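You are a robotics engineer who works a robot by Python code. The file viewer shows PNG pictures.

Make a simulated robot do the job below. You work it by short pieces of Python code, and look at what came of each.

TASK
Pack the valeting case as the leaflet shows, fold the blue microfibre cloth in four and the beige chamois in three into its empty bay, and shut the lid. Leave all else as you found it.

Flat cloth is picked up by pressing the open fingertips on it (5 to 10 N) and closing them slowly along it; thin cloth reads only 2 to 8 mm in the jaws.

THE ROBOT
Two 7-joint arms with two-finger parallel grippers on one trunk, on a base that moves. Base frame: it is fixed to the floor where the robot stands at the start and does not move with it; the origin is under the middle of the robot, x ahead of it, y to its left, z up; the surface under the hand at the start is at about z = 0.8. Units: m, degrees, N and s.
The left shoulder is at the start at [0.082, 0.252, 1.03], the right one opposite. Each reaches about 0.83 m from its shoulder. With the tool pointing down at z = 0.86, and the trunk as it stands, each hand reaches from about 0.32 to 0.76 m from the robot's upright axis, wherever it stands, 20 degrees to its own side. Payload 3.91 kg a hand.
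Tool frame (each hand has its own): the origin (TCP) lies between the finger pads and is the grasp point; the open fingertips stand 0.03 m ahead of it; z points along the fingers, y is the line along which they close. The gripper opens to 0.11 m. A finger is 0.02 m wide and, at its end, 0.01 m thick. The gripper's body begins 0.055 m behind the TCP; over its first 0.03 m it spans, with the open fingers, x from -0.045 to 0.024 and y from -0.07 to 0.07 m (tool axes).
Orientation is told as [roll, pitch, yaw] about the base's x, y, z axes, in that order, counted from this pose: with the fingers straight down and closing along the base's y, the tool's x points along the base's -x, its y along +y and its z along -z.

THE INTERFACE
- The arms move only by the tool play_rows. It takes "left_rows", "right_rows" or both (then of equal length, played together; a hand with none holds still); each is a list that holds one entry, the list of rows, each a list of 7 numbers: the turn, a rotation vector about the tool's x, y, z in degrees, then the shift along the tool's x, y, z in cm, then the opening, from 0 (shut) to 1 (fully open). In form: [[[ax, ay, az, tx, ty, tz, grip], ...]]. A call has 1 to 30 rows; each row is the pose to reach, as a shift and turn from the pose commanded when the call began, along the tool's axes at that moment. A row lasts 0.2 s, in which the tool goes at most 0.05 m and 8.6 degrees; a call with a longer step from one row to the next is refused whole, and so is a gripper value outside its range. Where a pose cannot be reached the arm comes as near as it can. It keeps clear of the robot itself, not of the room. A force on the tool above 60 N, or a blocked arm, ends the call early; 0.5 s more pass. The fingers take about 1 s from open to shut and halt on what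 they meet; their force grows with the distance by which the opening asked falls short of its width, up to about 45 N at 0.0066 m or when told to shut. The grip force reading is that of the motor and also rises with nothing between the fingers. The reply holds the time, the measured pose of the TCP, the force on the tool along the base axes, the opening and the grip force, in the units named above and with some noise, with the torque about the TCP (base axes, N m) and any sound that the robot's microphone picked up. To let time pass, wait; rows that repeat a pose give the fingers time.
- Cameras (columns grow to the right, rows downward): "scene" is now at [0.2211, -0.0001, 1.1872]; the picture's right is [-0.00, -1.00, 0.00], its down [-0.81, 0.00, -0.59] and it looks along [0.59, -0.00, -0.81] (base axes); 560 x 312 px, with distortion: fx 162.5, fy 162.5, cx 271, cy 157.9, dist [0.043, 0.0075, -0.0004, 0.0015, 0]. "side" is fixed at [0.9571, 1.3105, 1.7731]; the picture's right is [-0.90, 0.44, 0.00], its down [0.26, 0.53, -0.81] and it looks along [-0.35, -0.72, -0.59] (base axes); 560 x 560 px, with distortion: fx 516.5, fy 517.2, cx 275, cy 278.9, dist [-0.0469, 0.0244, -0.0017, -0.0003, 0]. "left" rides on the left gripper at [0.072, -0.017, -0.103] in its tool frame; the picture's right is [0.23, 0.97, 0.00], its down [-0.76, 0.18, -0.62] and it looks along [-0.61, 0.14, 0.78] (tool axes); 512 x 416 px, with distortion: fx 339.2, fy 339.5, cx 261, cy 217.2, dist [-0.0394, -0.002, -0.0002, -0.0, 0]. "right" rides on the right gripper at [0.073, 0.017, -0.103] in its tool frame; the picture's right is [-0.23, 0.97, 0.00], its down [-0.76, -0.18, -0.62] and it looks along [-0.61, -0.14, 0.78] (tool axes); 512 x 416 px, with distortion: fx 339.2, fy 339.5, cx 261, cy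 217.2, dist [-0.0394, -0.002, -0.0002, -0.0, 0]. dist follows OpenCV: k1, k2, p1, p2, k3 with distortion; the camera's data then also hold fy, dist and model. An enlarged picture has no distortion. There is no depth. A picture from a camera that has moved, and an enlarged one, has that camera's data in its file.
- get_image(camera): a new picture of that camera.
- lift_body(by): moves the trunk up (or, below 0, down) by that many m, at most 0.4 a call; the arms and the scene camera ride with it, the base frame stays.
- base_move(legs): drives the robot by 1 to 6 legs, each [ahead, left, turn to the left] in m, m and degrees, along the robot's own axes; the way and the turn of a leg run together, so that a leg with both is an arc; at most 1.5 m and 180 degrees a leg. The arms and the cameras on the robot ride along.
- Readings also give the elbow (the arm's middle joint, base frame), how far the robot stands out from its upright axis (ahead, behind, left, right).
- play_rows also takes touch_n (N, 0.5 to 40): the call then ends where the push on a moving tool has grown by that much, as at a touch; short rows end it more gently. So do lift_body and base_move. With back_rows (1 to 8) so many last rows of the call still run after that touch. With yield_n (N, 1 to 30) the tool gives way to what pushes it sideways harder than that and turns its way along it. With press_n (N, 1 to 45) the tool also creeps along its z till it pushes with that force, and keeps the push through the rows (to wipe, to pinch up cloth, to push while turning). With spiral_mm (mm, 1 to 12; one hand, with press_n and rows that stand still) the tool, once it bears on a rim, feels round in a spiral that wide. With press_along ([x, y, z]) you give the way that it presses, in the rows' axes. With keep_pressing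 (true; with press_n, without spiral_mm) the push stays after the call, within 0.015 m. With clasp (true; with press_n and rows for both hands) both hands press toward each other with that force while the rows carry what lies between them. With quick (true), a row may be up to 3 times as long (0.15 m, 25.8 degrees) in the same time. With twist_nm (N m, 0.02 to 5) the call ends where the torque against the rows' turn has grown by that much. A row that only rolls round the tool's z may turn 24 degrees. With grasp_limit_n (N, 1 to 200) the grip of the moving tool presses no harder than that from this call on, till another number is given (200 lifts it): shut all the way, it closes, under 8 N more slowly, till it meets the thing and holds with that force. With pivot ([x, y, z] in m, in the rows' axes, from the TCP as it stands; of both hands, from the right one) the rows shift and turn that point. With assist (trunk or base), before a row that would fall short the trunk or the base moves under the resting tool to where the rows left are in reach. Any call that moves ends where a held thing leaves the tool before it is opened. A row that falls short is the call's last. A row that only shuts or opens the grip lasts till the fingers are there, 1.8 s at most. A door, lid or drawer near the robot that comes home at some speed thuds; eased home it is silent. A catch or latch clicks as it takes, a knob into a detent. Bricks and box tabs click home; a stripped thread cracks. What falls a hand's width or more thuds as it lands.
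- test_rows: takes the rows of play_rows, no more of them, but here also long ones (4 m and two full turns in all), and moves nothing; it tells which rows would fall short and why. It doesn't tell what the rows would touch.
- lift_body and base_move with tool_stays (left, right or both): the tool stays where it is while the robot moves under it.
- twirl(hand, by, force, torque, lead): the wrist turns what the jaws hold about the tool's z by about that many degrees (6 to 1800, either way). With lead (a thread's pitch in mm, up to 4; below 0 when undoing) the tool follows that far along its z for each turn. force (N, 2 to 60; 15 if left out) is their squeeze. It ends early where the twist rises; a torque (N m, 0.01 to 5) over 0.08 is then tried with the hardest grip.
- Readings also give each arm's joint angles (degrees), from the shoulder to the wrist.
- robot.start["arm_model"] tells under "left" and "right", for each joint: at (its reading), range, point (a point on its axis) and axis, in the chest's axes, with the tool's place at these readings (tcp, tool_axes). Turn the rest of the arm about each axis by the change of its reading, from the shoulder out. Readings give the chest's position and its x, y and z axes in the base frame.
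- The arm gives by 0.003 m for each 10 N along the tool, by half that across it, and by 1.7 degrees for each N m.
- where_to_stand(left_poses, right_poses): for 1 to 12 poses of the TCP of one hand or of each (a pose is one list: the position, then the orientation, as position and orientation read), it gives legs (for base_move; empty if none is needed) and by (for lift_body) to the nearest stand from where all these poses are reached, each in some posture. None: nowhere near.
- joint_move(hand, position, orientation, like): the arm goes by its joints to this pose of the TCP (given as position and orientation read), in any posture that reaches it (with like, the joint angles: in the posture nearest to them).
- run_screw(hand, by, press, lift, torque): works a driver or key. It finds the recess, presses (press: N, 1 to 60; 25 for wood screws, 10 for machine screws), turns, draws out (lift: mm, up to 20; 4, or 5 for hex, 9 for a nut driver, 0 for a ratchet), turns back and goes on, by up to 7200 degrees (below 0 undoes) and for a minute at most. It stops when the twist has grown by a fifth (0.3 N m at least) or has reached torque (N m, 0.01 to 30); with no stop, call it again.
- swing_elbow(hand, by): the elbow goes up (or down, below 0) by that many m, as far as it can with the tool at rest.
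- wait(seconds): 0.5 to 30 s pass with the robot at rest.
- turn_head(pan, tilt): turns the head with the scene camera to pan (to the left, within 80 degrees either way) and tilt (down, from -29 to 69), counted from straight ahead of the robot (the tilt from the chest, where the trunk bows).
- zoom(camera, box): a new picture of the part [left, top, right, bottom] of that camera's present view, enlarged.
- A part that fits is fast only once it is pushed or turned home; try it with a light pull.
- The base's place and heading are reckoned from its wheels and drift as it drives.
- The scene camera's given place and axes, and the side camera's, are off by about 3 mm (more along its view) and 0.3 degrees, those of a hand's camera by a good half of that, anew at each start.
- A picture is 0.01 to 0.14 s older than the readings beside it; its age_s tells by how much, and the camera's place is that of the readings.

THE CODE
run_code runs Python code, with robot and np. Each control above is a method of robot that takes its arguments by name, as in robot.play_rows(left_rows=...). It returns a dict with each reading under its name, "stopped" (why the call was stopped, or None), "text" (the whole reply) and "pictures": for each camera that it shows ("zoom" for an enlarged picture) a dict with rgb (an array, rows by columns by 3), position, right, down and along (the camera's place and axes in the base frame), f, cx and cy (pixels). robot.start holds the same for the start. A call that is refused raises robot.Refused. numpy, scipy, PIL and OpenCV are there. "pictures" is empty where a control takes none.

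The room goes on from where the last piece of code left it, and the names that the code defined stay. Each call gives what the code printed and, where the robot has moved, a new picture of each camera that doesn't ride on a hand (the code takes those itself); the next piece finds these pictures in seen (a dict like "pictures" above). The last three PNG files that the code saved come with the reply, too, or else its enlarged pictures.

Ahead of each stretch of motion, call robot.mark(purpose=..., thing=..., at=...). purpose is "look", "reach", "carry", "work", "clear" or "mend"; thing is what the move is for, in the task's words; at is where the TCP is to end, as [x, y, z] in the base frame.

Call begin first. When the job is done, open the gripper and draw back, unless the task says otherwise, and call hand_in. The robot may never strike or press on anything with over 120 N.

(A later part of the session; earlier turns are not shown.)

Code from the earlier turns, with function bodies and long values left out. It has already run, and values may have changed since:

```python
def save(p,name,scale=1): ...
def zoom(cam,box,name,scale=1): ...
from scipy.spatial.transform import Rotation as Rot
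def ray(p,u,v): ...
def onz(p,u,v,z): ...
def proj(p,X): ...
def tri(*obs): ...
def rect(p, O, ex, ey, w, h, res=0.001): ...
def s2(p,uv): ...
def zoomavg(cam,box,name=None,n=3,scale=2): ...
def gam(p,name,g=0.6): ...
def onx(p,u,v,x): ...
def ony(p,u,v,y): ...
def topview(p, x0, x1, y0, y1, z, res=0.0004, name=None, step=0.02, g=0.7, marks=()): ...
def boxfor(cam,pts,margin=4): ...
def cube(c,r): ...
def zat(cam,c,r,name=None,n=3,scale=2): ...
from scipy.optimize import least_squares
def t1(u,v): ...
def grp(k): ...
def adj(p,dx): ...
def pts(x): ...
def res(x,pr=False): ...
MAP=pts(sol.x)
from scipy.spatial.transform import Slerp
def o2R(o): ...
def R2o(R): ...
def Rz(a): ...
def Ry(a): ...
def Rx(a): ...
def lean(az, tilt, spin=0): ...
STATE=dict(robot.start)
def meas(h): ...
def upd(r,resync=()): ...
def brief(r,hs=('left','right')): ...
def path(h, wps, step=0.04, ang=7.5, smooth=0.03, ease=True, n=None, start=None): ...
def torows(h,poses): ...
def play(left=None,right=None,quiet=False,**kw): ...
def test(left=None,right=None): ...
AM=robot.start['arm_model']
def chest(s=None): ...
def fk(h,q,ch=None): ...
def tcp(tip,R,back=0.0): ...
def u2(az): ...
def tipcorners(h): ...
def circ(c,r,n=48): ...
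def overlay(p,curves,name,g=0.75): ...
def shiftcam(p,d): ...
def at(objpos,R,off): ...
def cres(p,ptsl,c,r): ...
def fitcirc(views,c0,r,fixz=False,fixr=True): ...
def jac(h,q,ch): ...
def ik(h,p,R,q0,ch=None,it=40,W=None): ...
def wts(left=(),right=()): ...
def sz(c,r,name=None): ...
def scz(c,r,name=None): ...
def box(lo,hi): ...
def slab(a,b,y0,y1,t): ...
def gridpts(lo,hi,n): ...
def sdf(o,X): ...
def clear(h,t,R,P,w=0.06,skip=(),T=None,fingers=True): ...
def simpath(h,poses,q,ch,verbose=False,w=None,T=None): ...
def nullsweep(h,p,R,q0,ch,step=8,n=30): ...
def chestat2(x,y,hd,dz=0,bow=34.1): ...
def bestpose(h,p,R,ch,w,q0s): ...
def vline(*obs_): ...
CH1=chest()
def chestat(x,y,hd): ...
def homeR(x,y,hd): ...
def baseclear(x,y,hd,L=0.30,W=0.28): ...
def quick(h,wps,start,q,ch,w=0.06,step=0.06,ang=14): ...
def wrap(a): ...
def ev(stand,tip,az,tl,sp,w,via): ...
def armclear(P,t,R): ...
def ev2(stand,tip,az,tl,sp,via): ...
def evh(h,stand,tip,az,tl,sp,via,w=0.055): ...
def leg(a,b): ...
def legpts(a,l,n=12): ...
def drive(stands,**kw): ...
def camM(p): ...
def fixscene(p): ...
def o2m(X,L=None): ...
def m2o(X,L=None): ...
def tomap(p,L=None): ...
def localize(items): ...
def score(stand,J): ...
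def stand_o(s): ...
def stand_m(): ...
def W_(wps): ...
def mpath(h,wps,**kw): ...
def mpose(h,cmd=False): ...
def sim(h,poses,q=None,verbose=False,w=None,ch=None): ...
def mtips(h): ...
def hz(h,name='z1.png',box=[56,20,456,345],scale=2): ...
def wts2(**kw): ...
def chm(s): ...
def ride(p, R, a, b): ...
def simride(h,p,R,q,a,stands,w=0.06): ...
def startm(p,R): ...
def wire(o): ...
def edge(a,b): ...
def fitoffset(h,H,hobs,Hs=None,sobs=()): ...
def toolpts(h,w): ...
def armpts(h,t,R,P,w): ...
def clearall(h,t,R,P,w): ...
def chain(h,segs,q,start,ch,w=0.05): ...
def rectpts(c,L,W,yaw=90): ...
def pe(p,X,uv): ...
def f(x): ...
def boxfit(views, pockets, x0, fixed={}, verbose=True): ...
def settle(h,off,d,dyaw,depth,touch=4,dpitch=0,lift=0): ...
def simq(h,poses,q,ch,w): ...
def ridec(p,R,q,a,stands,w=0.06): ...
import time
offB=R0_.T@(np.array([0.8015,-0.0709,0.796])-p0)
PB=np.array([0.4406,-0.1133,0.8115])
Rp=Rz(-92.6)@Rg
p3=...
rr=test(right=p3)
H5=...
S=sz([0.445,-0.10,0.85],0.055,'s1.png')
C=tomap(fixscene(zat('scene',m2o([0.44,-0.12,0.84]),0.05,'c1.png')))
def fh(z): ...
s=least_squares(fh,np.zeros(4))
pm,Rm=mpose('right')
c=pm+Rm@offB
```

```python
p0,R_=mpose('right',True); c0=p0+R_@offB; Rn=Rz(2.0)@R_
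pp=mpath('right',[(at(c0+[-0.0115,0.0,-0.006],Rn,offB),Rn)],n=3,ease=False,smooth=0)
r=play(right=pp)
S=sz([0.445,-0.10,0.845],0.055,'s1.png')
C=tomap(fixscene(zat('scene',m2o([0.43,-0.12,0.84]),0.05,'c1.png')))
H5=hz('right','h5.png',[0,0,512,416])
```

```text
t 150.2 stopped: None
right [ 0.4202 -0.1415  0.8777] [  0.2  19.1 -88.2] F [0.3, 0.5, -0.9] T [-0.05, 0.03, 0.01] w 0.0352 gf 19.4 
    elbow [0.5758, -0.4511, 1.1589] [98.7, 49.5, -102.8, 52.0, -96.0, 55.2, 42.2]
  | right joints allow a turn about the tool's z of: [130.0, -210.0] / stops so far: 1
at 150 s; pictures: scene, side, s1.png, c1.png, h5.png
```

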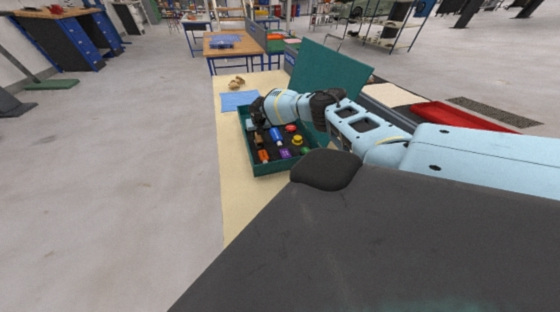

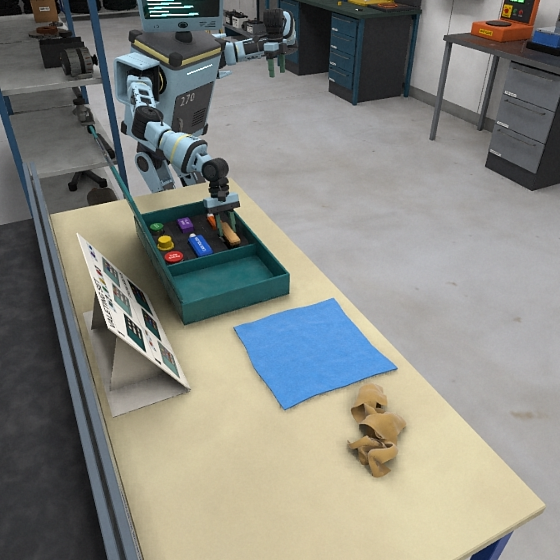

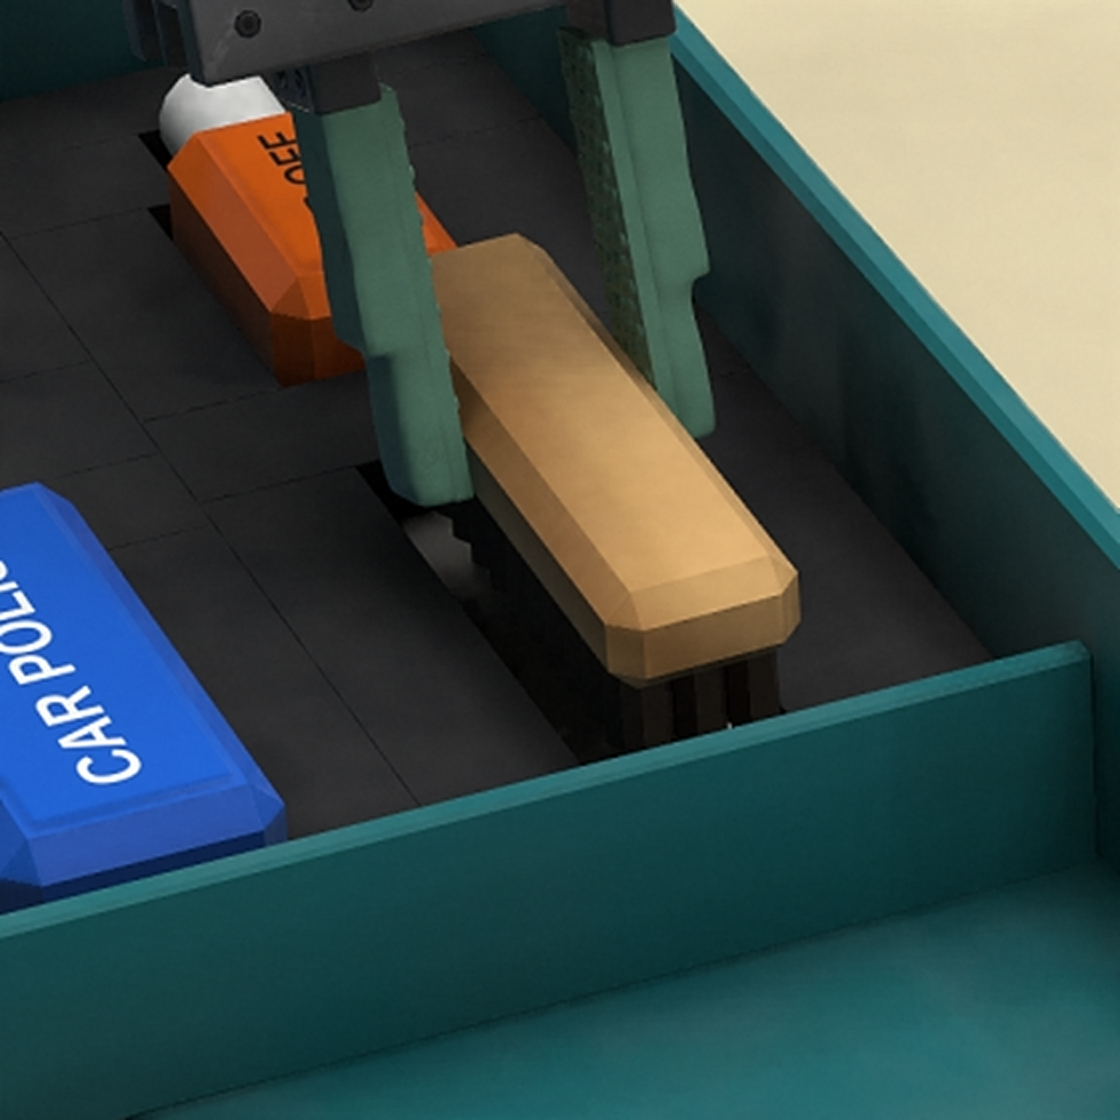

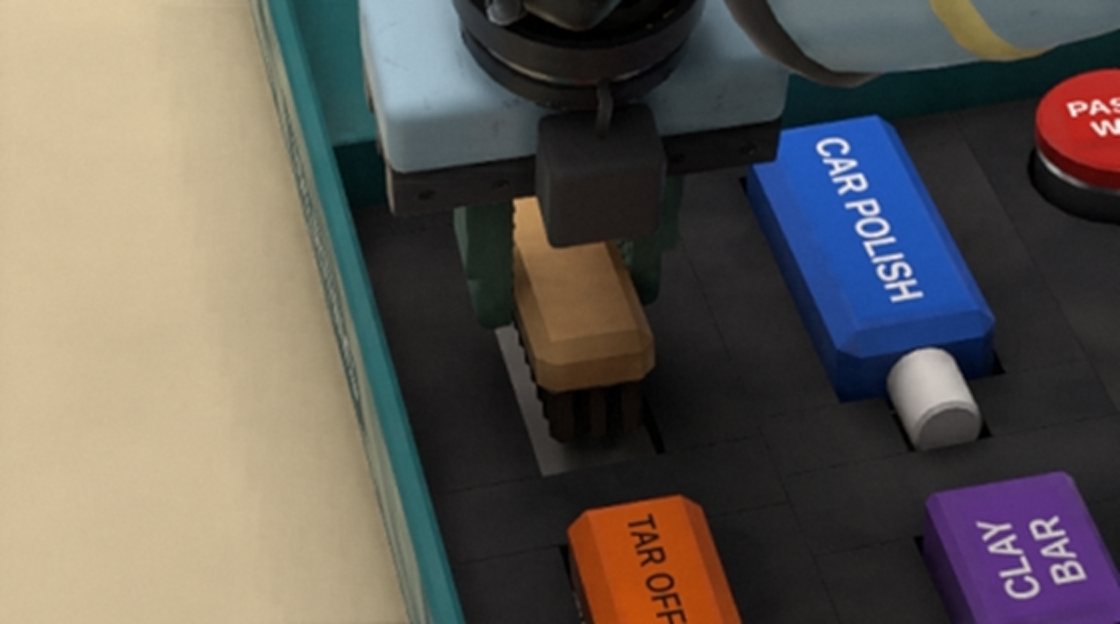

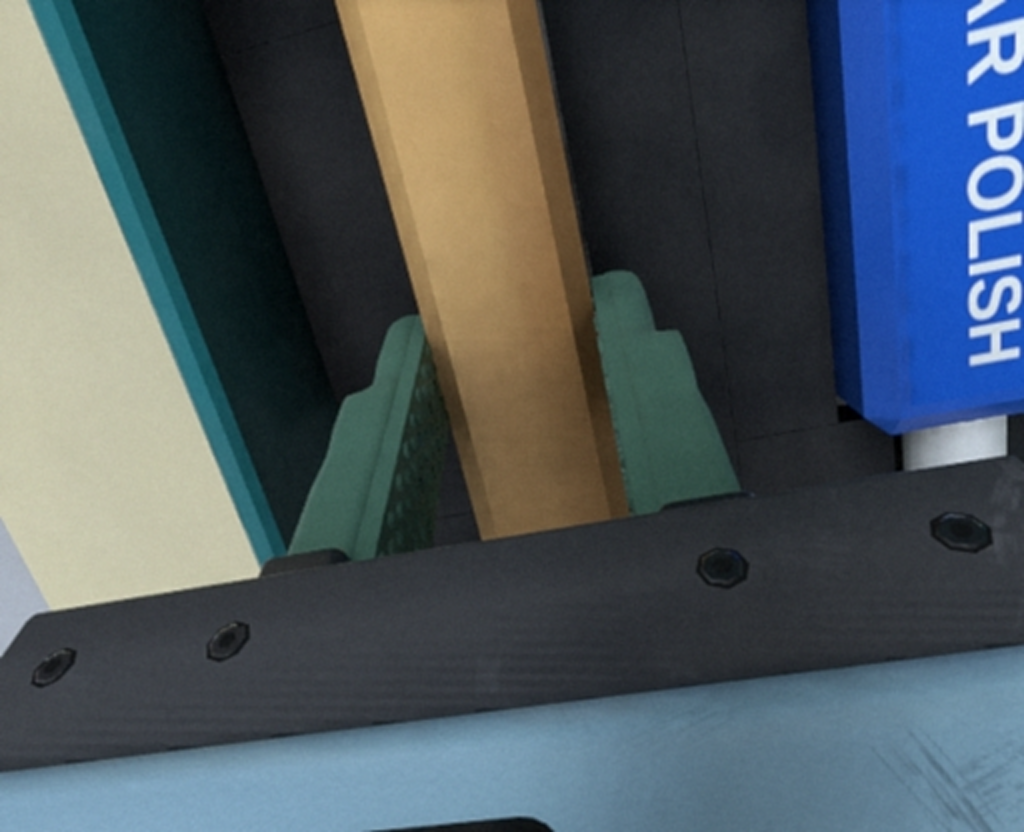

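```python
pk=[('brush_nr',(543,475)),('brush_fr',(665,453)),('blue_nr',(838,403)),('blue_fr',(1004,372)),('blue_nl',(739,178)),('or_nl',(556,546)),('clay_nl',(912,537))]
def fs(z):
    q=adj(C,np.r_[z[:3],0,0,np.radians(z[3])]); r=[]
    for k,uv in pk: r+=pe(q,MAP[k],uv)
    return r+[0.05*z[2]]
s=least_squares(fs,np.zeros(4)); print(s.x,np.round(s.fun*1000,1)); C2=adj(C,np.r_[s.x[:3],0,0,np.radians(s.x[3])])
x=boxfit([(S,[('xyT',(631,594)),('uyT',(765,557)),('uvT',(517,234)),('xYt',(642,630)),('uYt',(781,594)),('Xyt',(606,623)),('Uyt',(798,576))]),
          (C2,[('uvT',(548,338)),('xvT',(633,329)),('uVt',(548,362)),('xVt',(642,352)),('Xvt',(654,338))])],
         [[('or_fr',(147,208)),('or_kf',(137,134)),('or_fl',(281,386)),('brush_fr',(355,466))],pk],
         [0.44,-0.113,0.83,0,0,0.129,0.035,0.04,0.004],fixed={7:(0.04,1)})
```

```text
[-0.0061 -0.0016 -0.     -1.8144] [-0.5 -0.3  0.1 -0.4  0.2 -0.1  0.3  0.5 -0.4  0.3  0.3 -0.1  0.   0.1 -0. ]
c [ 0.4427 -0.1088  0.8312] yaw,pitch [-1.4026  0.8006] LWHb [0.1364 0.0358 0.04   0.0049] cams [ 0.0001  0.0014  0.0005  0.0002  0.0007 -0.0006]
[-0.3, -0.5, 0.9, 0.2, 0.1, -0.1, -0.2, -0.1, 0.2, 0.4, -0.3, -0.1, 0.0, 0.1, -0.3, -0.1, -0.1, 0.1, 0.6, 0.0, -0.1, 0.0, 0.2, 0.8, 0.4, -0.5, 1.4, 0.6, -1.1, -0.5, -0.9, -0.1, -0.6, -0.3, -0.0, -0.4, 0.1, -0.1, 0.3, 0.5, -0.4, 0.2, 0.2, -0.1, 0.0, 0.1, 0.0, 0.1, 0.0, 0.0, 0.1, -0.1, 0.0, 0.0]
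at 150 s; pictures: none, as the robot has not moved
```

```python
for L in(0.129,0.131):
  x=boxfit([(S,[('xyT',(631,594)),('uyT',(765,557)),('uvT',(517,234)),('xYt',(642,630)),('uYt',(781,594)),('Xyt',(606,623)),('Uyt',(798,576))]),
          (C2,[('uvT',(548,338)),('xvT',(633,329)),('uVt',(548,362)),('xVt',(642,352)),('Xvt',(654,338))])],
         [[('or_fr',(147,208)),('or_kf',(137,134)),('or_fl',(281,386)),('brush_fr',(355,466))],pk],
         [0.44,-0.113,0.83,0,0,0.129,0.035,0.04,0.004],fixed={7:(0.04,1),5:(L,3)})
def fh(z):
    q=adj(H5,np.r_[z[:3],0,0,np.radians(z[3])])
    r=pe(q,MAP['blue_nr'],(838,421))
    r+=[onz(q,539,5,0.8255)[0]-0.460,onz(q,588,260,0.8255)[0]-0.4602,onz(q,225,52,0.8255)[1]+0.0468,onz(q,330,25,0.8255)[1]+0.0468,onz(q,745,440,0.8255)[1]+0.1716]
    return r
s=least_squares(fh,np.zeros(4)); print(s.x,s.fun)
pm,Rm=mpose('right'); c=pm+Rm@offB; print(c, H5['position']+s.x[:3]+Rz(s.x[3])@(c-H5['position']))
```

```text
c [ 0.4413 -0.114   0.8287] yaw,pitch [-0.186  -1.4066] LWHb [0.129  0.036  0.04   0.0049] cams [-0.      0.001   0.0003  0.0002  0.0006 -0.0005]
[-0.2, -0.3, 0.8, 0.1, 0.2, -0.0, -0.1, 0.1, 0.1, 0.3, -0.3, -0.0, -0.2, -0.2, -0.3, -0.1, -0.1, 0.1, 0.6, 0.0, -0.1, 0.0, 0.2, 1.1, 0.4, -0.6, 1.5, 0.8, -0.9, -0.6, -0.8, -0.2, -0.6, -0.3, 0.0, -0.4, 0.1, -0.1, 0.3, 0.5, -0.4, 0.2, 0.2, -0.1, 0.0, 0.1, -0.0, 0.1, 0.0, 0.0, 0.1, -0.1, -0.1, -0.0, 0.0]
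c [ 0.4417 -0.1125  0.8294] yaw,pitch [-0.5317 -0.779 ] LWHb [0.131  0.0359 0.04   0.0049] cams [ 0.      0.0011  0.0003  0.0002  0.0006 -0.0005]
[-0.2, -0.3, 0.8, 0.1, 0.2, -0.0, -0.1, 0.1, 0.1, 0.3, -0.3, -0.0, -0.1, -0.1, -0.3, -0.1, -0.1, 0.1, 0.6, 0.0, -0.1, 0.0, 0.2, 1.0, 0.4, -0.6, 1.5, 0.7, -1.0, -0.6, -0.8, -0.1, -0.6, -0.3, -0.0, -0.4, 0.1, -0.1, 0.3, 0.5, -0.4, 0.2, 0.2, -0.1, 0.0, 0.1, 0.0, 0.1, 0.0, 0.0, 0.1, -0.1, -0.0, 0.0, 0.0]
[ 0.0125 -0.0018  0.0015 -2.7179] [-0.      0.0003  0.0001 -0.0002  0.0004 -0.0005 -0.0002]
[ 0.4292 -0.1134  0.8275] [ 0.4409 -0.1143  0.829 ]
at 150 s; pictures: none, as the robot has not moved
```

```python
r=settle('right',offB,[-0.0005,0.0005,0],0.4,0.022,touch=4)
S=sz([0.445,-0.10,0.835],0.055,'s1.png')
C=tomap(fixscene(zat('scene',m2o([0.43,-0.12,0.84]),0.05,'c1.png')))
```

```text
t 152.5 stopped: stopped in row 8 (right hand): the force on the tool changed by as much as was asked; the commanded pose now lies on the row's line, as far along as the tool got
right [ 0.42   -0.1409  0.86  ] [  0.1  19.4 -87.7] F [0.5, 0.3, 0.2] T [-0.01, 0.02, 0.01] w 0.0352 gf 19.4 
    elbow [0.5699, -0.4519, 1.149] [96.4, 48.3, -102.5, 49.8, -95.9, 53.0, 41.2]
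  | right joints allow a turn about the tool's z of: [130.0, -210.0] / stops so far: 1 / stopped in row 8 (right hand): the force on the tool changed by as much as was asked; the commanded pose now lies on the row's line, as far along as the tool got
moved [-0.0005  0.0008 -0.0176]
at 152 s; pictures: scene, side, s1.png, c1.png
```

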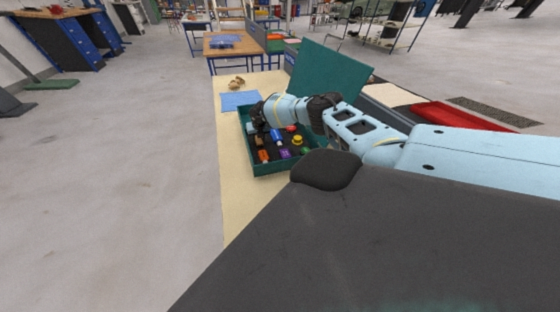

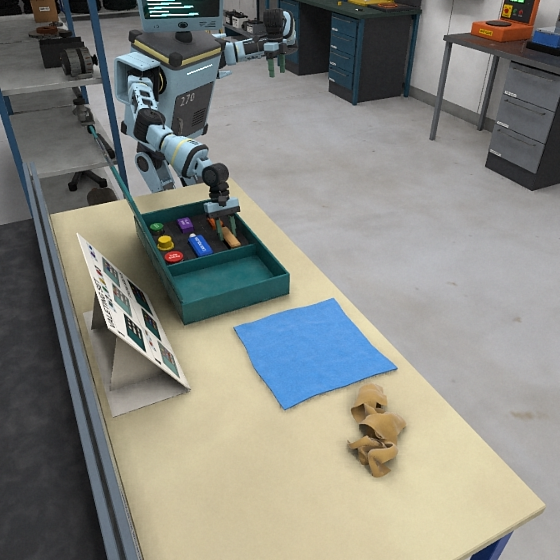

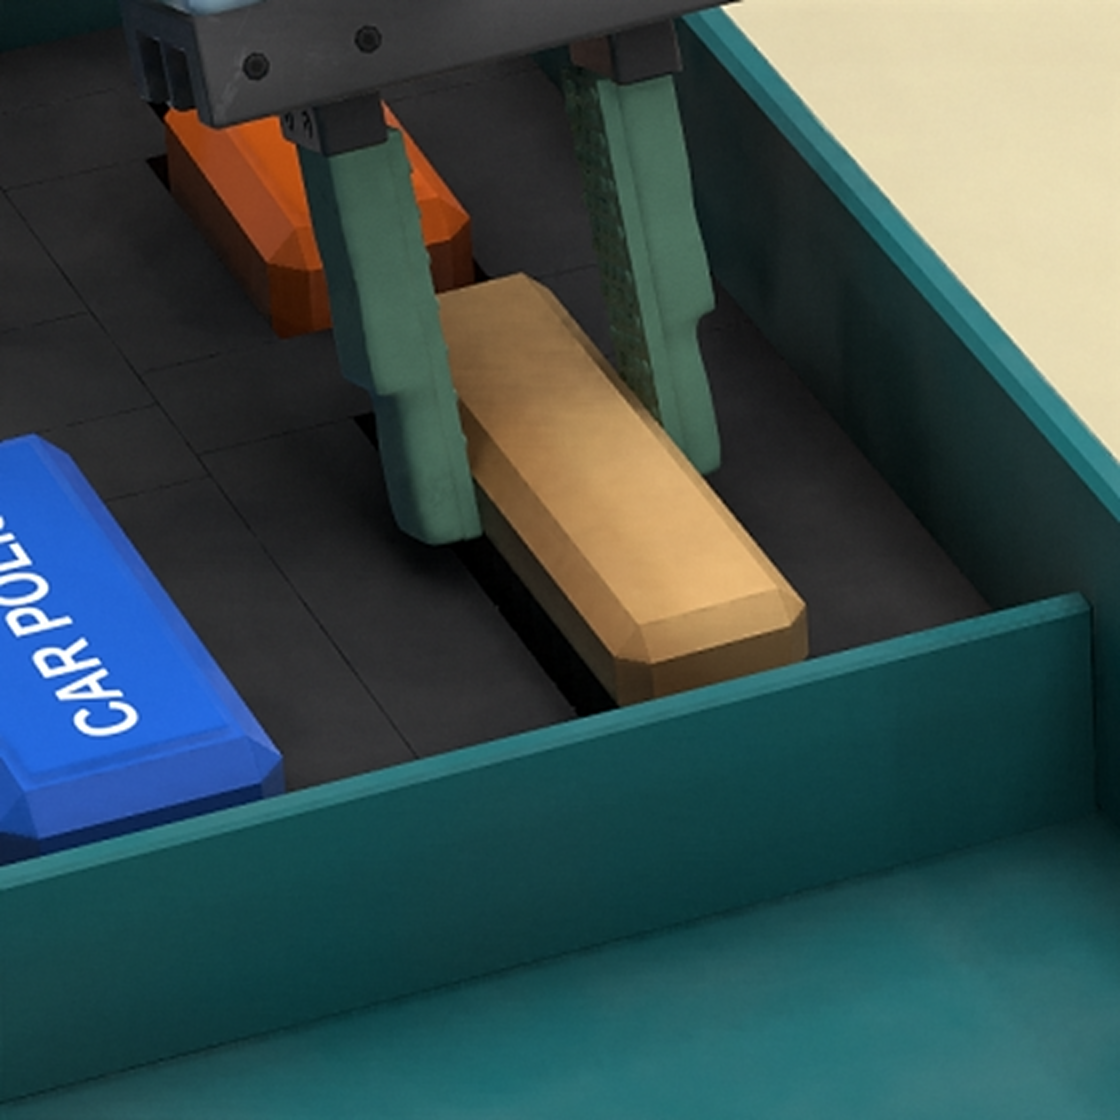

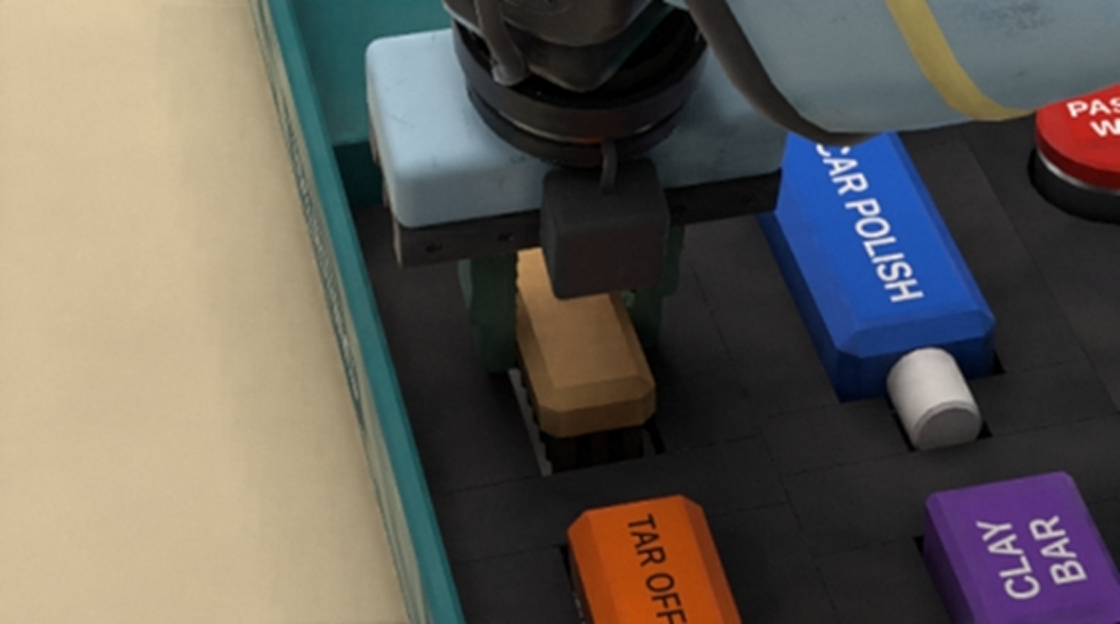

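```python
S=sz([0.425,0.445,0.805],0.19,'s1.png')
S2=sz([0.43,0.74,0.82],0.12,'s2.png')
print({k:v for k,v in STATE.items() if k not in('text',) and not k.startswith(('left_','right_'))})
print(mpose('left'),STATE['left_joint angles']); print(AM['left']['range'],AM['right']['range'])
print(CH1, robot.start.keys())
```

```text
'right': array([ 0.23  ,  0.9731, -0.0089]), 'down': array([ 0.763 , -0.1746,  0.6223]), 'along': array([ 0.6041, -0.15  , -0.7827]), 'f': 339.2, 'cx': 261.0, 'cy': 217.2, 'fy': 339.5, 'dist': array([-0.0394, -0.002 , -0.0002, -0.    ,  0.    ]), 'model': 'radial', 'age_s': 0.095, 'rgb': array([[[156, 156, 135],
        [159, 158, 138],
        [161, 160, 135],
        ...,
        [135, 137, 116],
        [133, 135, 114],
        [141, 138, 119]],

       [[164, 161, 142],
        [156, 157, 137],
        [155, 155, 134],
        ...,
        [134, 136, 116],
        [135, 134, 116],
        [139, 136, 117]],

       [[160, 157, 137],
        [162, 161, 140],
        [158, 158, 137],
        ...,
        [133, 132, 114],
        [133, 132, 112],
        [131, 130, 110]],

       ...,

       [[ 60,  81,  94],
        [ 58,  81,  96],
        [ 57,  79,  94],
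        ...,
        [ 57,  82,  99],
        [ 54,  78,  94],
        [ 54,  77,  94]],

       [[ 63,  86,  96],
        [ 57,  81,  95],
        [ 61,  85,  98],
        ...,
        [ 58,  85,  99],
        [ 60,  83,  99],
        [ 59,  81,  99]],

       [[ 60,  83,  95],
        [ 53,  78,  94],
        [ 61,  83,  99],
        ...,
        [ 54,  82,  98],
        [ 56,  81, 100],
        [ 54,  77,  96]]], shape=(416, 512, 3), dtype=uint8)}, 'left': {'position': array([0.3764, 0.2068, 1.1619]), 'right': array([-0.2296,  0.9732, -0.0047]), 'down': array([0.757 , 0.1815, 0.6278]), 'along': array([ 0.6118,  0.1406, -0.7784]), 'f': 339.2, 'cx': 261.0, 'cy': 217.2, 'fy': 339.5, 'dist': array([-0.0394, -0.002 , -0.0002, -0.    ,  0.    ]), 'model': 'radial', 'age_s': 0.095, 'rgb': array([[[  2,  37,  39],
        [  8,  42,  45],
        [  8,  41,  45],
        ...,
        [ 59, 122, 180],
        [ 56, 119, 177],
        [ 56, 117, 175]],

       [[  3,  36,  39],
        [ 11,  43,  45],
        [ 12,  44,  46],
        ...,
        [ 59, 121, 180],
        [ 60, 121, 181],
        [ 60, 123, 181]],

       [[  4,  35,  38],
        [  9,  41,  43],
        [ 11,  46,  46],
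        ...,
        [ 60, 125, 183],
        [ 62, 124, 185],
        [ 61, 125, 185]],

       ...,

       [[ 88, 120, 127],
        [ 89, 120, 127],
        [ 90, 121, 128],
        ...,
        [ 75,  98, 103],
        [ 78,  99, 105],
        [ 78, 101, 107]],

       [[ 93, 123, 130],
        [ 92, 122, 130],
        [ 91, 121, 130],
        ...,
        [ 76,  98, 104],
        [ 78,  98, 104],
        [ 76,  97, 104]],

       [[ 91, 122, 129],
        [ 89, 119, 127],
        [ 91, 121, 129],
        ...,
        [ 76,  96, 103],
        [ 72,  91,  97],
        [ 69,  90,  95]]], shape=(416, 512, 3), dtype=uint8)}, 'side': {'position': array([0.9571, 1.3105, 1.7731]), 'right': array([-0.8982,  0.4395,  0.    ]), 'down': array([ 0.2604,  0.5323, -0.8055]), 'along': array([-0.354 , -0.7235, -0.5926]), 'f': 516.5, 'cx': 275.0, 'cy': 278.9, 'fy': 517.2, 'dist': array([-0.0469,  0.0244, -0.0017, -0.0003,  0.    ]), 'model': 'radial', 'age_s': 0.078, 'rgb': array([[[  9,  11,  10],
        [ 10,   9,   9],
        [  9,  10,   9],
        ...,
        [186, 182, 183],
        [187, 184, 184],
        [182, 180, 179]],

       [[  9,   8,   9],
        [  8,   7,   7],
        [  9,   9,   9],
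        ...,
        [186, 182, 183],
        [186, 182, 183],
        [185, 180, 180]],

       [[ 12,  11,  12],
        [ 10,   9,   9],
        [ 10,   9,   9],
        ...,
        [186, 182, 183],
        [184, 181, 180],
        [183, 180, 178]],

       ...,

       [[ 50,  51,  54],
        [ 50,  50,  52],
        [ 52,  52,  54],
        ...,
        [166, 164, 162],
        [167, 164, 162],
        [167, 164, 162]],

       [[ 51,  52,  54],
        [ 51,  51,  54],
        [ 50,  51,  53],
        ...,
        [165, 162, 161],
        [167, 164, 162],
        [168, 165, 164]],

       [[ 51,  53,  55],
        [ 53,  53,  56],
        [ 51,  51,  55],
        ...,
        [165, 163, 161],
        [168, 165, 162],
        [171, 168, 165]]], shape=(560, 560, 3), dtype=uint8)}}, 'arm_model': {'left': {'at': [156.83, 47.4, -92.22, 107.54, 117.91, -103.51, 63.33], 'range': [[-66.0, 170.0], [-23.0, 147.0], [-147.0, 147.0], [2.0, 144.0], [-164.0, 164.0], [-115.0, 115.0], [-172.0, 172.0]], 'point': [[0.02, 0.182, 0.0], [0.02, 0.252, 0.0], [0.0466, 0.3255, 0.0621], [0.1184, 0.4767, 0.2269], [0.1515, 0.4064, 0.2942], [0.1995, 0.2254, 0.3867], [0.2306, 0.2253, 0.3414]], 'axis': [[0.0, -1.0, 0.0], [-0.9193, 0.0, 0.3935], [-0.2663, -0.7361, -0.6223], [0.9075, 0.0262, -0.4193], [-0.2296, 0.8667, -0.4428], [-0.7357, -0.4524, -0.5041], [-0.566, 0.0018, 0.8244]], 'slides': [False, False, False, False, False, False, False], 'tcp': [0.307, 0.225, 0.2301], 'tool_axes': [[-0.8244, -0.004, -0.566], [-0.0023, 1.0, -0.0037], [0.566, -0.0018, -0.8244]]}, 'right': {'at': [152.13, 46.88, -77.34, 131.21, -52.93, 101.12, -89.77], 'range': [[-66.0, 170.0], [-23.0, 147.0], [-147.0, 147.0], [2.0, 144.0], [-164.0, 164.0], [-115.0, 115.0], [-172.0, 172.0]], 'point': [[0.02, -0.182, 0.0], [0.02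, -0.252, 0.0], [0.0519, -0.3249, 0.0603], [0.1305, -0.4749, 0.2231], [0.1301, -0.3816, 0.2662], [0.1079, -0.1763, 0.2981], [0.1386, -0.1767, 0.2524]], 'axis': [[0.0, -1.0, 0.0], [0.884, 0.0, -0.4674], [0.3195, -0.7299, 0.6043], [-0.9373, -0.1498, 0.3146], [-0.1058, 0.9826, 0.1526], [-0.8299, -0.0028, -0.5578], [0.5578, -0.0072, -0.8299]], 'slides': [False, False, False, False, False, False, False], 'tcp': [0.2139, -0.1777, 0.1404], 'tool_axes': [[-0.8299, 0.0013, -0.5579], [0.0051, 1.0, -0.0053], [0.5578, -0.0072, -0.8299]]}}, "left joints allow a turn about the tool's z of": [250.0, -100.0], 'stopped in row 7 (left hand)': "the force on the tool changed by as much as was asked; the commanded pose now lies on the row's line, as far along as the tool got", 'cut short': 'leg 2', 'stops so far': 1, 'stopped in leg 1': "the robot was blocked (the scanner: something stands in the base's way); the commanded pose is now the measured one", "right joints allow a turn about the tool's z of": [130.0, -210.0], 'stopped in row 7 (right hand)': "the force on the tool changed by as much as was asked; the commanded pose now lies on the row's line, as far along as the tool got", 'stopped in row 8 (right hand)': "the force on the tool changed by as much as was asked; the commanded pose now lies on the row's line, as far along as the tool got", 'stopped in row 5 (right hand)': "the force on the tool changed by as much as was asked; the commanded pose now lies on the row's line, as far along as the tool got", 'stopped in row 4 (right hand)': "the force on the tool changed by as much as was asked; the commanded pose now lies on the row's line, as far along as the tool got", 'stopped in row 9 (right hand)': "the force on the tool changed by as much as was asked; the commanded pose now lies on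 the row's line, as far along as the tool got"}
(array([-0.0404, -0.7465,  1.2114]), array([[ 0.5842, -0.81  , -0.0505],
       [-0.8073, -0.5864,  0.0668],
       [-0.0837,  0.0017, -0.9965]])) [117.2, 43.0, -64.0, 114.4, 105.3, -114.5, 75.2]
[[-66.0, 170.0], [-23.0, 147.0], [-147.0, 147.0], [2.0, 144.0], [-164.0, 164.0], [-115.0, 115.0], [-172.0, 172.0]] [[-66.0, 170.0], [-23.0, 147.0], [-147.0, 147.0], [2.0, 144.0], [-164.0, 164.0], [-115.0, 115.0], [-172.0, 172.0]]
(array([0.0232, 0.0001, 1.2123]), array([[ 0.9473,  0.    ,  0.3203],
       [ 0.    ,  1.    ,  0.    ],
       [-0.3203,  0.    ,  0.9473]])) dict_keys(['stopped', 'text', 'time_s', 'left_position', 'left_orientation', 'left_force', 'left_ft_torque', 'left_gripper_width', 'left_finger_force', 'left_joint angles', 'left_elbow', 'right_position', 'right_orientation', 'right_force', 'right_ft_torque', 'right_gripper_width', 'right_finger_force', 'right_joint angles', 'right_elbow', 'trunk travel left (down, up)', 'robot x, y, heading', 'stands out', 'chest position', 'chest axes', 'head pan, tilt', 'pictures', 'arm_model'])
at 152 s; pictures: s1.png, s2.png
```

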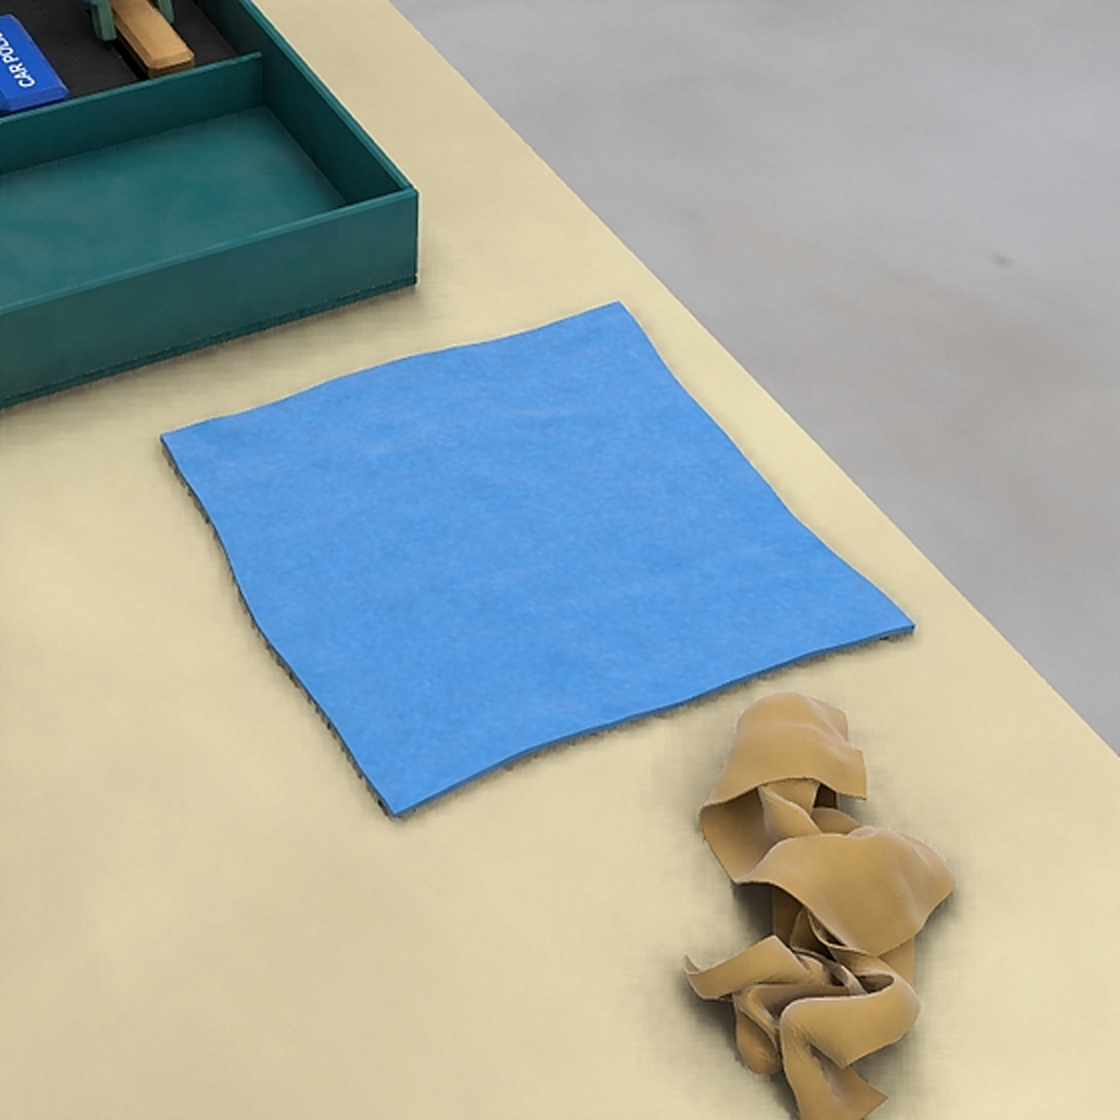

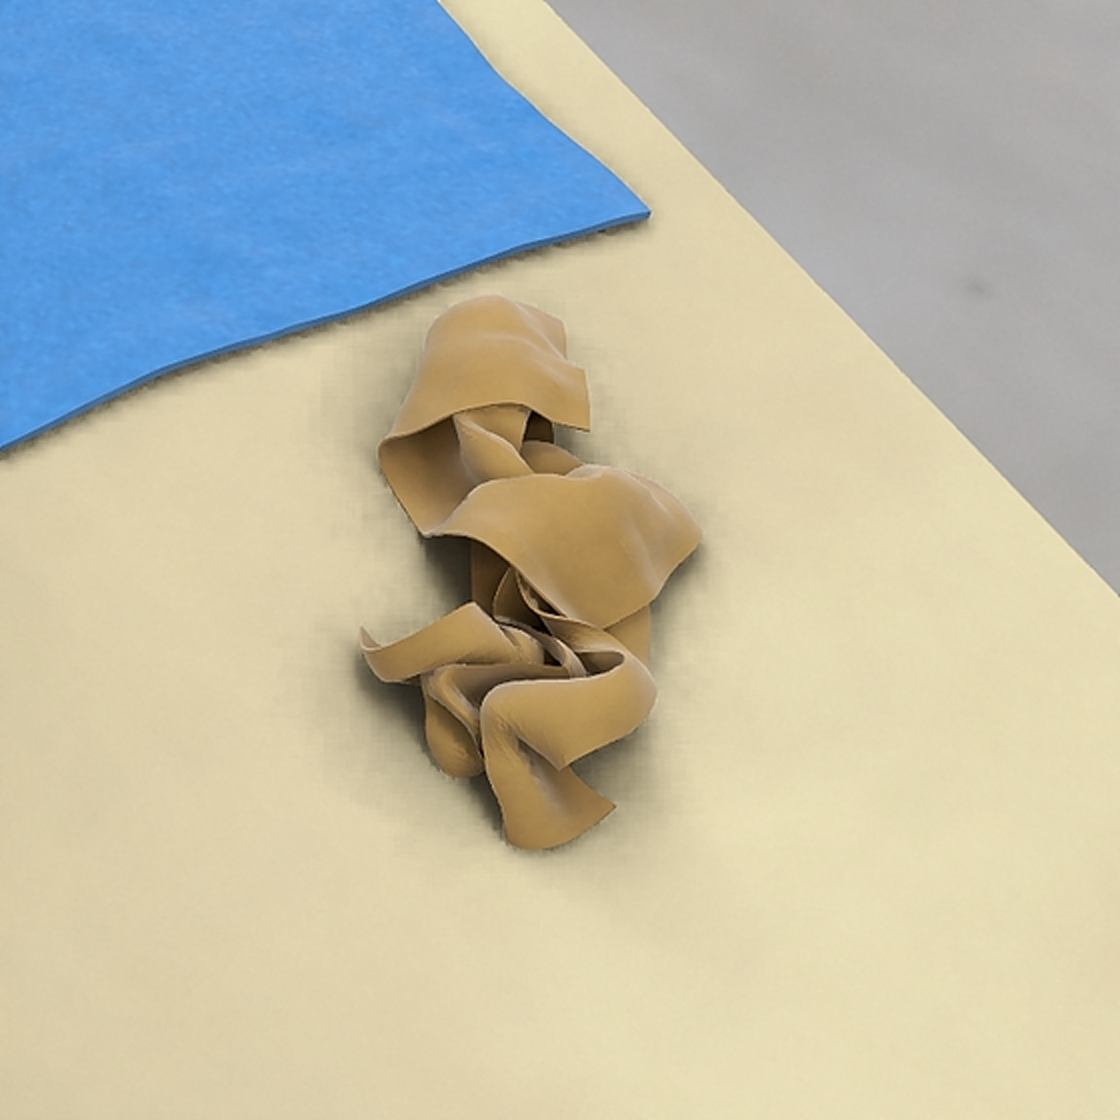

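```python
print(STATE['stands out'],STATE['trunk travel left (down, up)'])
def armdist(a,b):
    Xa,ra,na=a; Xb,rb,nb=b
    D=np.linalg.norm(Xa[:,None]-Xb[None],axis=2)-ra[:,None]-rb[None]; i,j=np.unravel_index(D.argmin(),D.shape); return round(float(D[i,j]),3),str(na[i]),str(nb[j])
def sim2(L,R_,ch,qL,qR,every=1):
    # poses in any frame matching ch
    out=dict(err=0,mg=(999,),aa=(9,)); q={'left':np.array(qL,float),'right':np.array(qR,float)}
    for i,(l,r_) in enumerate(zip(L,R_)):
        A={}
        for h,(p,R,g) in(('left',l),('right',r_)):
            q[h],e,P=ik(h,p,R,q[h],ch); lim=np.array(AM[h]['range']); m=np.minimum(q[h]-lim[:,0],lim[:,1]-q[h])
            out['err']=max(out['err'],round(e,4))
            if m.min()<out['mg'][0]: out['mg']=(round(float(m.min())),h,int(m.argmin())+1,i)
            if i%every==0: A[h]=armpts(h,p,R,P,0.04)
        if A:
            d=armdist(A['left'],A['right'])
            if d[0]<out['aa'][0]: out['aa']=d+(i,)
    out['qL']=np.round(q['left']); out['qR']=np.round(q['right']); return out
def lerp(a,b,n):
    sl=Slerp([0,1],Rot.from_matrix([a[1],b[1]])); return [(a[0]+(b[0]-a[0])*t,sl(t).as_matrix(),0.4) for t in np.linspace(0,1,n+1)[1:]]
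R0v=lean(0,0)
def foldposes(x,y0,y1,R0_=R0v):
    out=[]
    for t in np.linspace(0,1,7):
        R=Rx(-35*t**1.5)@R0_; tip=np.array([x,y0+(y1-y0)*(1-np.cos(np.pi*t))/2,0.803+0.015*t+0.10*np.sin(np.pi*t)]); out.append((tcp(tip,R),R,0))
    return out
print(Rx(-35)@R0v[:,2])
qL0=np.array(STATE['left_joint angles']); qR0=np.array(STATE['right_joint angles'])
res=[]
t0=time.time()
for hd,farh in((-30,'left'),(-15,'left'),(-45,'left'),(30,'right'),(15,'right')):
  for sx in(-0.08,0.0,0.06):
    for sy in([0.5,0.6,0.7] if hd<0 else [0.2,0.3,0.4]):
        ch=chestat(sx,sy,hd); F=foldposes(0.562,0.307,0.56); N=foldposes(0.287,0.315,0.568)
        seq={farh:F,('right' if farh=='left' else 'left'):N}; P_={}
        for h,q in(('left',qL0),('right',qR0)):
            t,R,_=fk(h,q,ch); P_[h]=lerp((t,R),(seq[h][0][0]+[0,0,0.1],seq[h][0][1]),6)+seq[h]
        o1=sim2(P_['left'][:6],P_['right'][:6],ch,qL0,qR0,every=99)
        o=sim2(P_['left'][6:],P_['right'][6:],ch,o1['qL'],o1['qR'],every=2)
        if o['err']<0.002: print(hd,sx,sy,o)
print(time.time()-t0)
```

```text
[0.66, 0.28, 0.53, 0.6] [-0.462, 0.052]
[ 0.     -0.5736 -0.8192]
6.526295185089111
at 152 s; pictures: none, as the robot has not moved
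```

```python
ch=chestat(0,0.6,-30); F=foldposes(0.562,0.307,0.56); N=foldposes(0.287,0.315,0.568)
for h,q,seq in(('left',qL0,F),('right',qR0,N)):
    t,R,_=fk(h,q,ch); print(h,t)
    for p,R,g in lerp((t,R),(seq[0][0]+[0,0,0.1],seq[0][1]),6)+seq:
        q,e,P=ik(h,p,R,q,ch); print(np.round(p,3),round(e,4),np.round(q),np.round(P[3],2),np.round(P[1],2))
```

```text
left [0.4471 0.572  1.2108]
[0.466 0.528 1.164] 0.0001 [ 113.   38.  -69.  109.   97. -110.   77.] [0.49 0.82 1.24] [0.16 0.8  1.21]
[0.485 0.484 1.118] 0.0001 [ 109.   32.  -73.  102.   91. -106.   79.] [0.5  0.78 1.22] [0.16 0.8  1.21]
[0.505 0.44  1.072] 0.0001 [ 106.   26.  -76.   91.   85. -102.   79.] [0.49 0.74 1.2 ] [0.16 0.8  1.21]
[0.524 0.395 1.026] 0.0001 [103.  18. -79.  78.  81. -97.  78.] [0.48 0.7  1.18] [0.16 0.8  1.21]
[0.543 0.351 0.979] 0.0 [100.   9. -81.  60.  78. -92.  75.] [0.46 0.65 1.16] [0.16 0.8  1.21]
[0.562 0.307 0.933] 0.0 [ 99.  -9. -82.  25.  77. -85.  64.] [0.4  0.57 1.15] [0.16 0.8  1.21]
[0.562 0.307 0.833] 0.0154 [ 91. -14. -84.  13.  76. -75.  58.] [0.37 0.55 1.11] [0.16 0.8  1.21]
[0.562 0.325 0.885] 0.0001 [ 94.  -1. -83.  37.  76. -80.  68.] [0.42 0.6  1.12] [0.16 0.8  1.21]
[0.562 0.374 0.924] 0.0 [ 94.  16. -81.  64.  77. -82.  78.] [0.47 0.69 1.13] [0.16 0.8  1.21]
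[0.562 0.44  0.94 ] 0.0 [ 92.  31. -79.  84.  78. -79.  81.] [0.49 0.78 1.13] [0.16 0.8  1.21]
[0.562 0.507 0.928] 0.0 [ 87.  45. -76.  97.  78. -71.  79.] [0.48 0.87 1.12] [0.16 0.8  1.21]
[0.562 0.556 0.892] 0.0001 [ 78.  56. -74. 101.  80. -58.  72.] [0.45 0.93 1.11] [0.16 0.8  1.21]
[0.562 0.577 0.843] 0.0 [ 69.  59. -74.  98.  84. -43.  61.] [0.43 0.95 1.09] [0.16 0.8  1.21]
right [ 0.2642 -0.178   0.8583]
[ 0.268 -0.096  0.871] 0.0003 [ 101.   53. -106.   73. -106.   61.   81.] [-0.02  0.04  1.17] [-0.09  0.36  1.21]
[ 0.272 -0.014  0.883] 0.0 [ 103.   53. -105.   88. -108.   70.  113.] [-0.02  0.03  1.17] [-0.09  0.36  1.21]
[0.276 0.069 0.896] 0.0 [ 103.   51. -103.   98. -107.   78.  144.] [-0.01  0.04  1.18] [-0.09  0.36  1.21]
[0.279 0.151 0.908] 0.0002 [  84.   46.  -77.  106. -113.   95.  170.] [0.   0.05 1.11] [-0.09  0.36  1.21]
[0.283 0.233 0.921] 0.0617 [  53.   24.  -37.  103. -141.  115.  172.] [0.02 0.16 0.96] [-0.09  0.36  1.21]
[0.287 0.315 0.933] 0.1353 [  41.    5.  -21.  100. -164.  115.  172.] [0.03 0.27 0.91] [-0.09  0.36  1.21]
[0.287 0.315 0.833] 0.0764 [  34.    7.  -21.  104. -164.  115.  172.] [-0.    0.28  0.89] [-0.09  0.36  1.21]
[0.287 0.333 0.885] 0.1193 [  37.    7.  -22.  103. -164.  115.  172.] [0.01 0.27 0.9 ] [-0.09  0.36  1.21]
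[0.287 0.382 0.924] 0.1816 [  41.    8.  -25.  102. -164.  115.  172.] [0.03 0.26 0.91] [-0.09  0.36  1.21]
[0.287 0.448 0.94 ] 0.2479 [  47.    7.  -30.   99. -164.  115.  172.] [0.05 0.25 0.92] [-0.09  0.36  1.21]
[0.287 0.515 0.928] 0.3089 [  56.    4.  -38.   89. -164.  115.  172.] [0.1  0.25 0.96] [-0.09  0.36  1.21]
[0.287 0.564 0.892] 0.3569 [  71.   -7.  -46.   69. -164.  115.  172.] [0.18 0.28 1.02] [-0.09  0.36  1.21]
[0.287 0.585 0.843] 0.4379 [  90.  -23.  -55.   14. -164.   89.  172.] [0.23 0.35 1.12] [-0.09  0.36  1.21]
at 152 s; pictures: none, as the robot has not moved
```

```python
st=stand_m(); chn=chestat(*st)
def rf(p,R,s): return ride(p,R,(0,0,0),s)   # robot frame -> frame of stand s
pr,Rr=mpose('right')
seqr=[]; cur=(pr,Rr)
for w in[(pr+[0,0,0.10],Rr), rf([0.50,-0.42,1.02],lean(-140,-8),st), rf([0.45,-0.30,1.03],lean(-70,0),st), rf([0.42,-0.2,1.03],lean(0,0),st)]:
    seqr+=lerp(cur,w,5); cur=w
q=np.array(STATE['right_joint angles'])
for p,R,g in seqr: q,e,P=ik('right',p,R,q,chn)
print(e,np.round(q)); qRr=q
q=qL0.copy(); t,R,_=fk('left',q,chn)
for p,R,g in lerp((t,R),rf([0.42,0.2,1.03],lean(0,0),st),5): q,e,P=ik('left',p,R,q,chn)
print(e,np.round(q)); qLr=q
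def search(cands,mk,n0=6):
  for hd,farh,sx,sy in cands:
        ch=chestat(sx,sy,hd); seq=mk(farh); P_={}
        for h,q in(('left',qLr),('right',qRr)):
            t,R,_=fk(h,q,ch); P_[h]=lerp((t,R),(seq[h][0][0]+[0,0,0.1],seq[h][0][1]),n0)+seq[h]
        o1=sim2(P_['left'][:n0],P_['right'][:n0],ch,qLr,qRr,every=99)
        o=sim2(P_['left'][n0:],P_['right'][n0:],ch,o1['qL'],o1['qR'],every=2)
        if o['err']<0.002 and o['mg'][0]>3: print(hd,sx,sy,{k:(v.tolist() if hasattr(v,'tolist') else v) for k,v in o.items()})
mk=lambda farh:{farh:foldposes(0.562,0.307,0.56),('right' if farh=='left' else 'left'):foldposes(0.287,0.315,0.568)}
search([(hd,f,sx,sy) for hd,f in((-45,'left'),(-30,'left'),(-15,'left'),(15,'right'),(30,'right'),(45,'right')) for sx in(-0.08,0,0.06) for sy in([0.45,0.55,0.65] if hd<0 else [0.2,0.3,0.4])],mk)
```

```text
1.6716979800976306e-06 [ 117.   48.  -97.  118.  -86.   86. -110.]
6.099104191137883e-06 [  98.   47.  -75.  118.   87. -100.   70.]
45 0.06 0.3 {'err': 0.0016, 'mg': (5, 'left', 2, 0), 'aa': (0.126, 'darkbox', 'cam', 4), 'qL': [76.0, 30.0, -84.0, 97.0, 95.0, -72.0, 16.0], 'qR': [91.0, -11.0, -112.0, 11.0, -88.0, 102.0, -112.0]}
at 152 s; pictures: none, as the robot has not moved
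```

```python
CHR=CH1; CH0=(np.array(robot.start['chest position']),np.array(robot.start['chest axes']).T); print(CH0)
def chmix(t): return (CH0[0]*(1-t)+CHR[0]*t, Slerp([0,1],Rot.from_matrix([CH0[1],CHR[1]]))(t).as_matrix())
qLr0,qRr0=qLr.copy(),qRr.copy()
for t in(0,0.5):
    CH1=chmix(t); print('trunk',t)
    search([(hd,f,sx,sy) for hd,f in((-45,'left'),(-30,'left'),(-15,'left'),(15,'right'),(30,'right'),(45,'right')) for sx in(-0.08,0,0.06) for sy in([0.45,0.55,0.65] if hd<0 else [0.2,0.3,0.4])],mk)
CH1=CHR
```

```text
(array([0.0656, 0.0001, 1.0415]), array([[ 0.8282,  0.    ,  0.5604],
       [ 0.    ,  1.    ,  0.    ],
       [-0.5604,  0.    ,  0.8282]]))
trunk 0
trunk 0.5
at 152 s; pictures: none, as the robot has not moved
```

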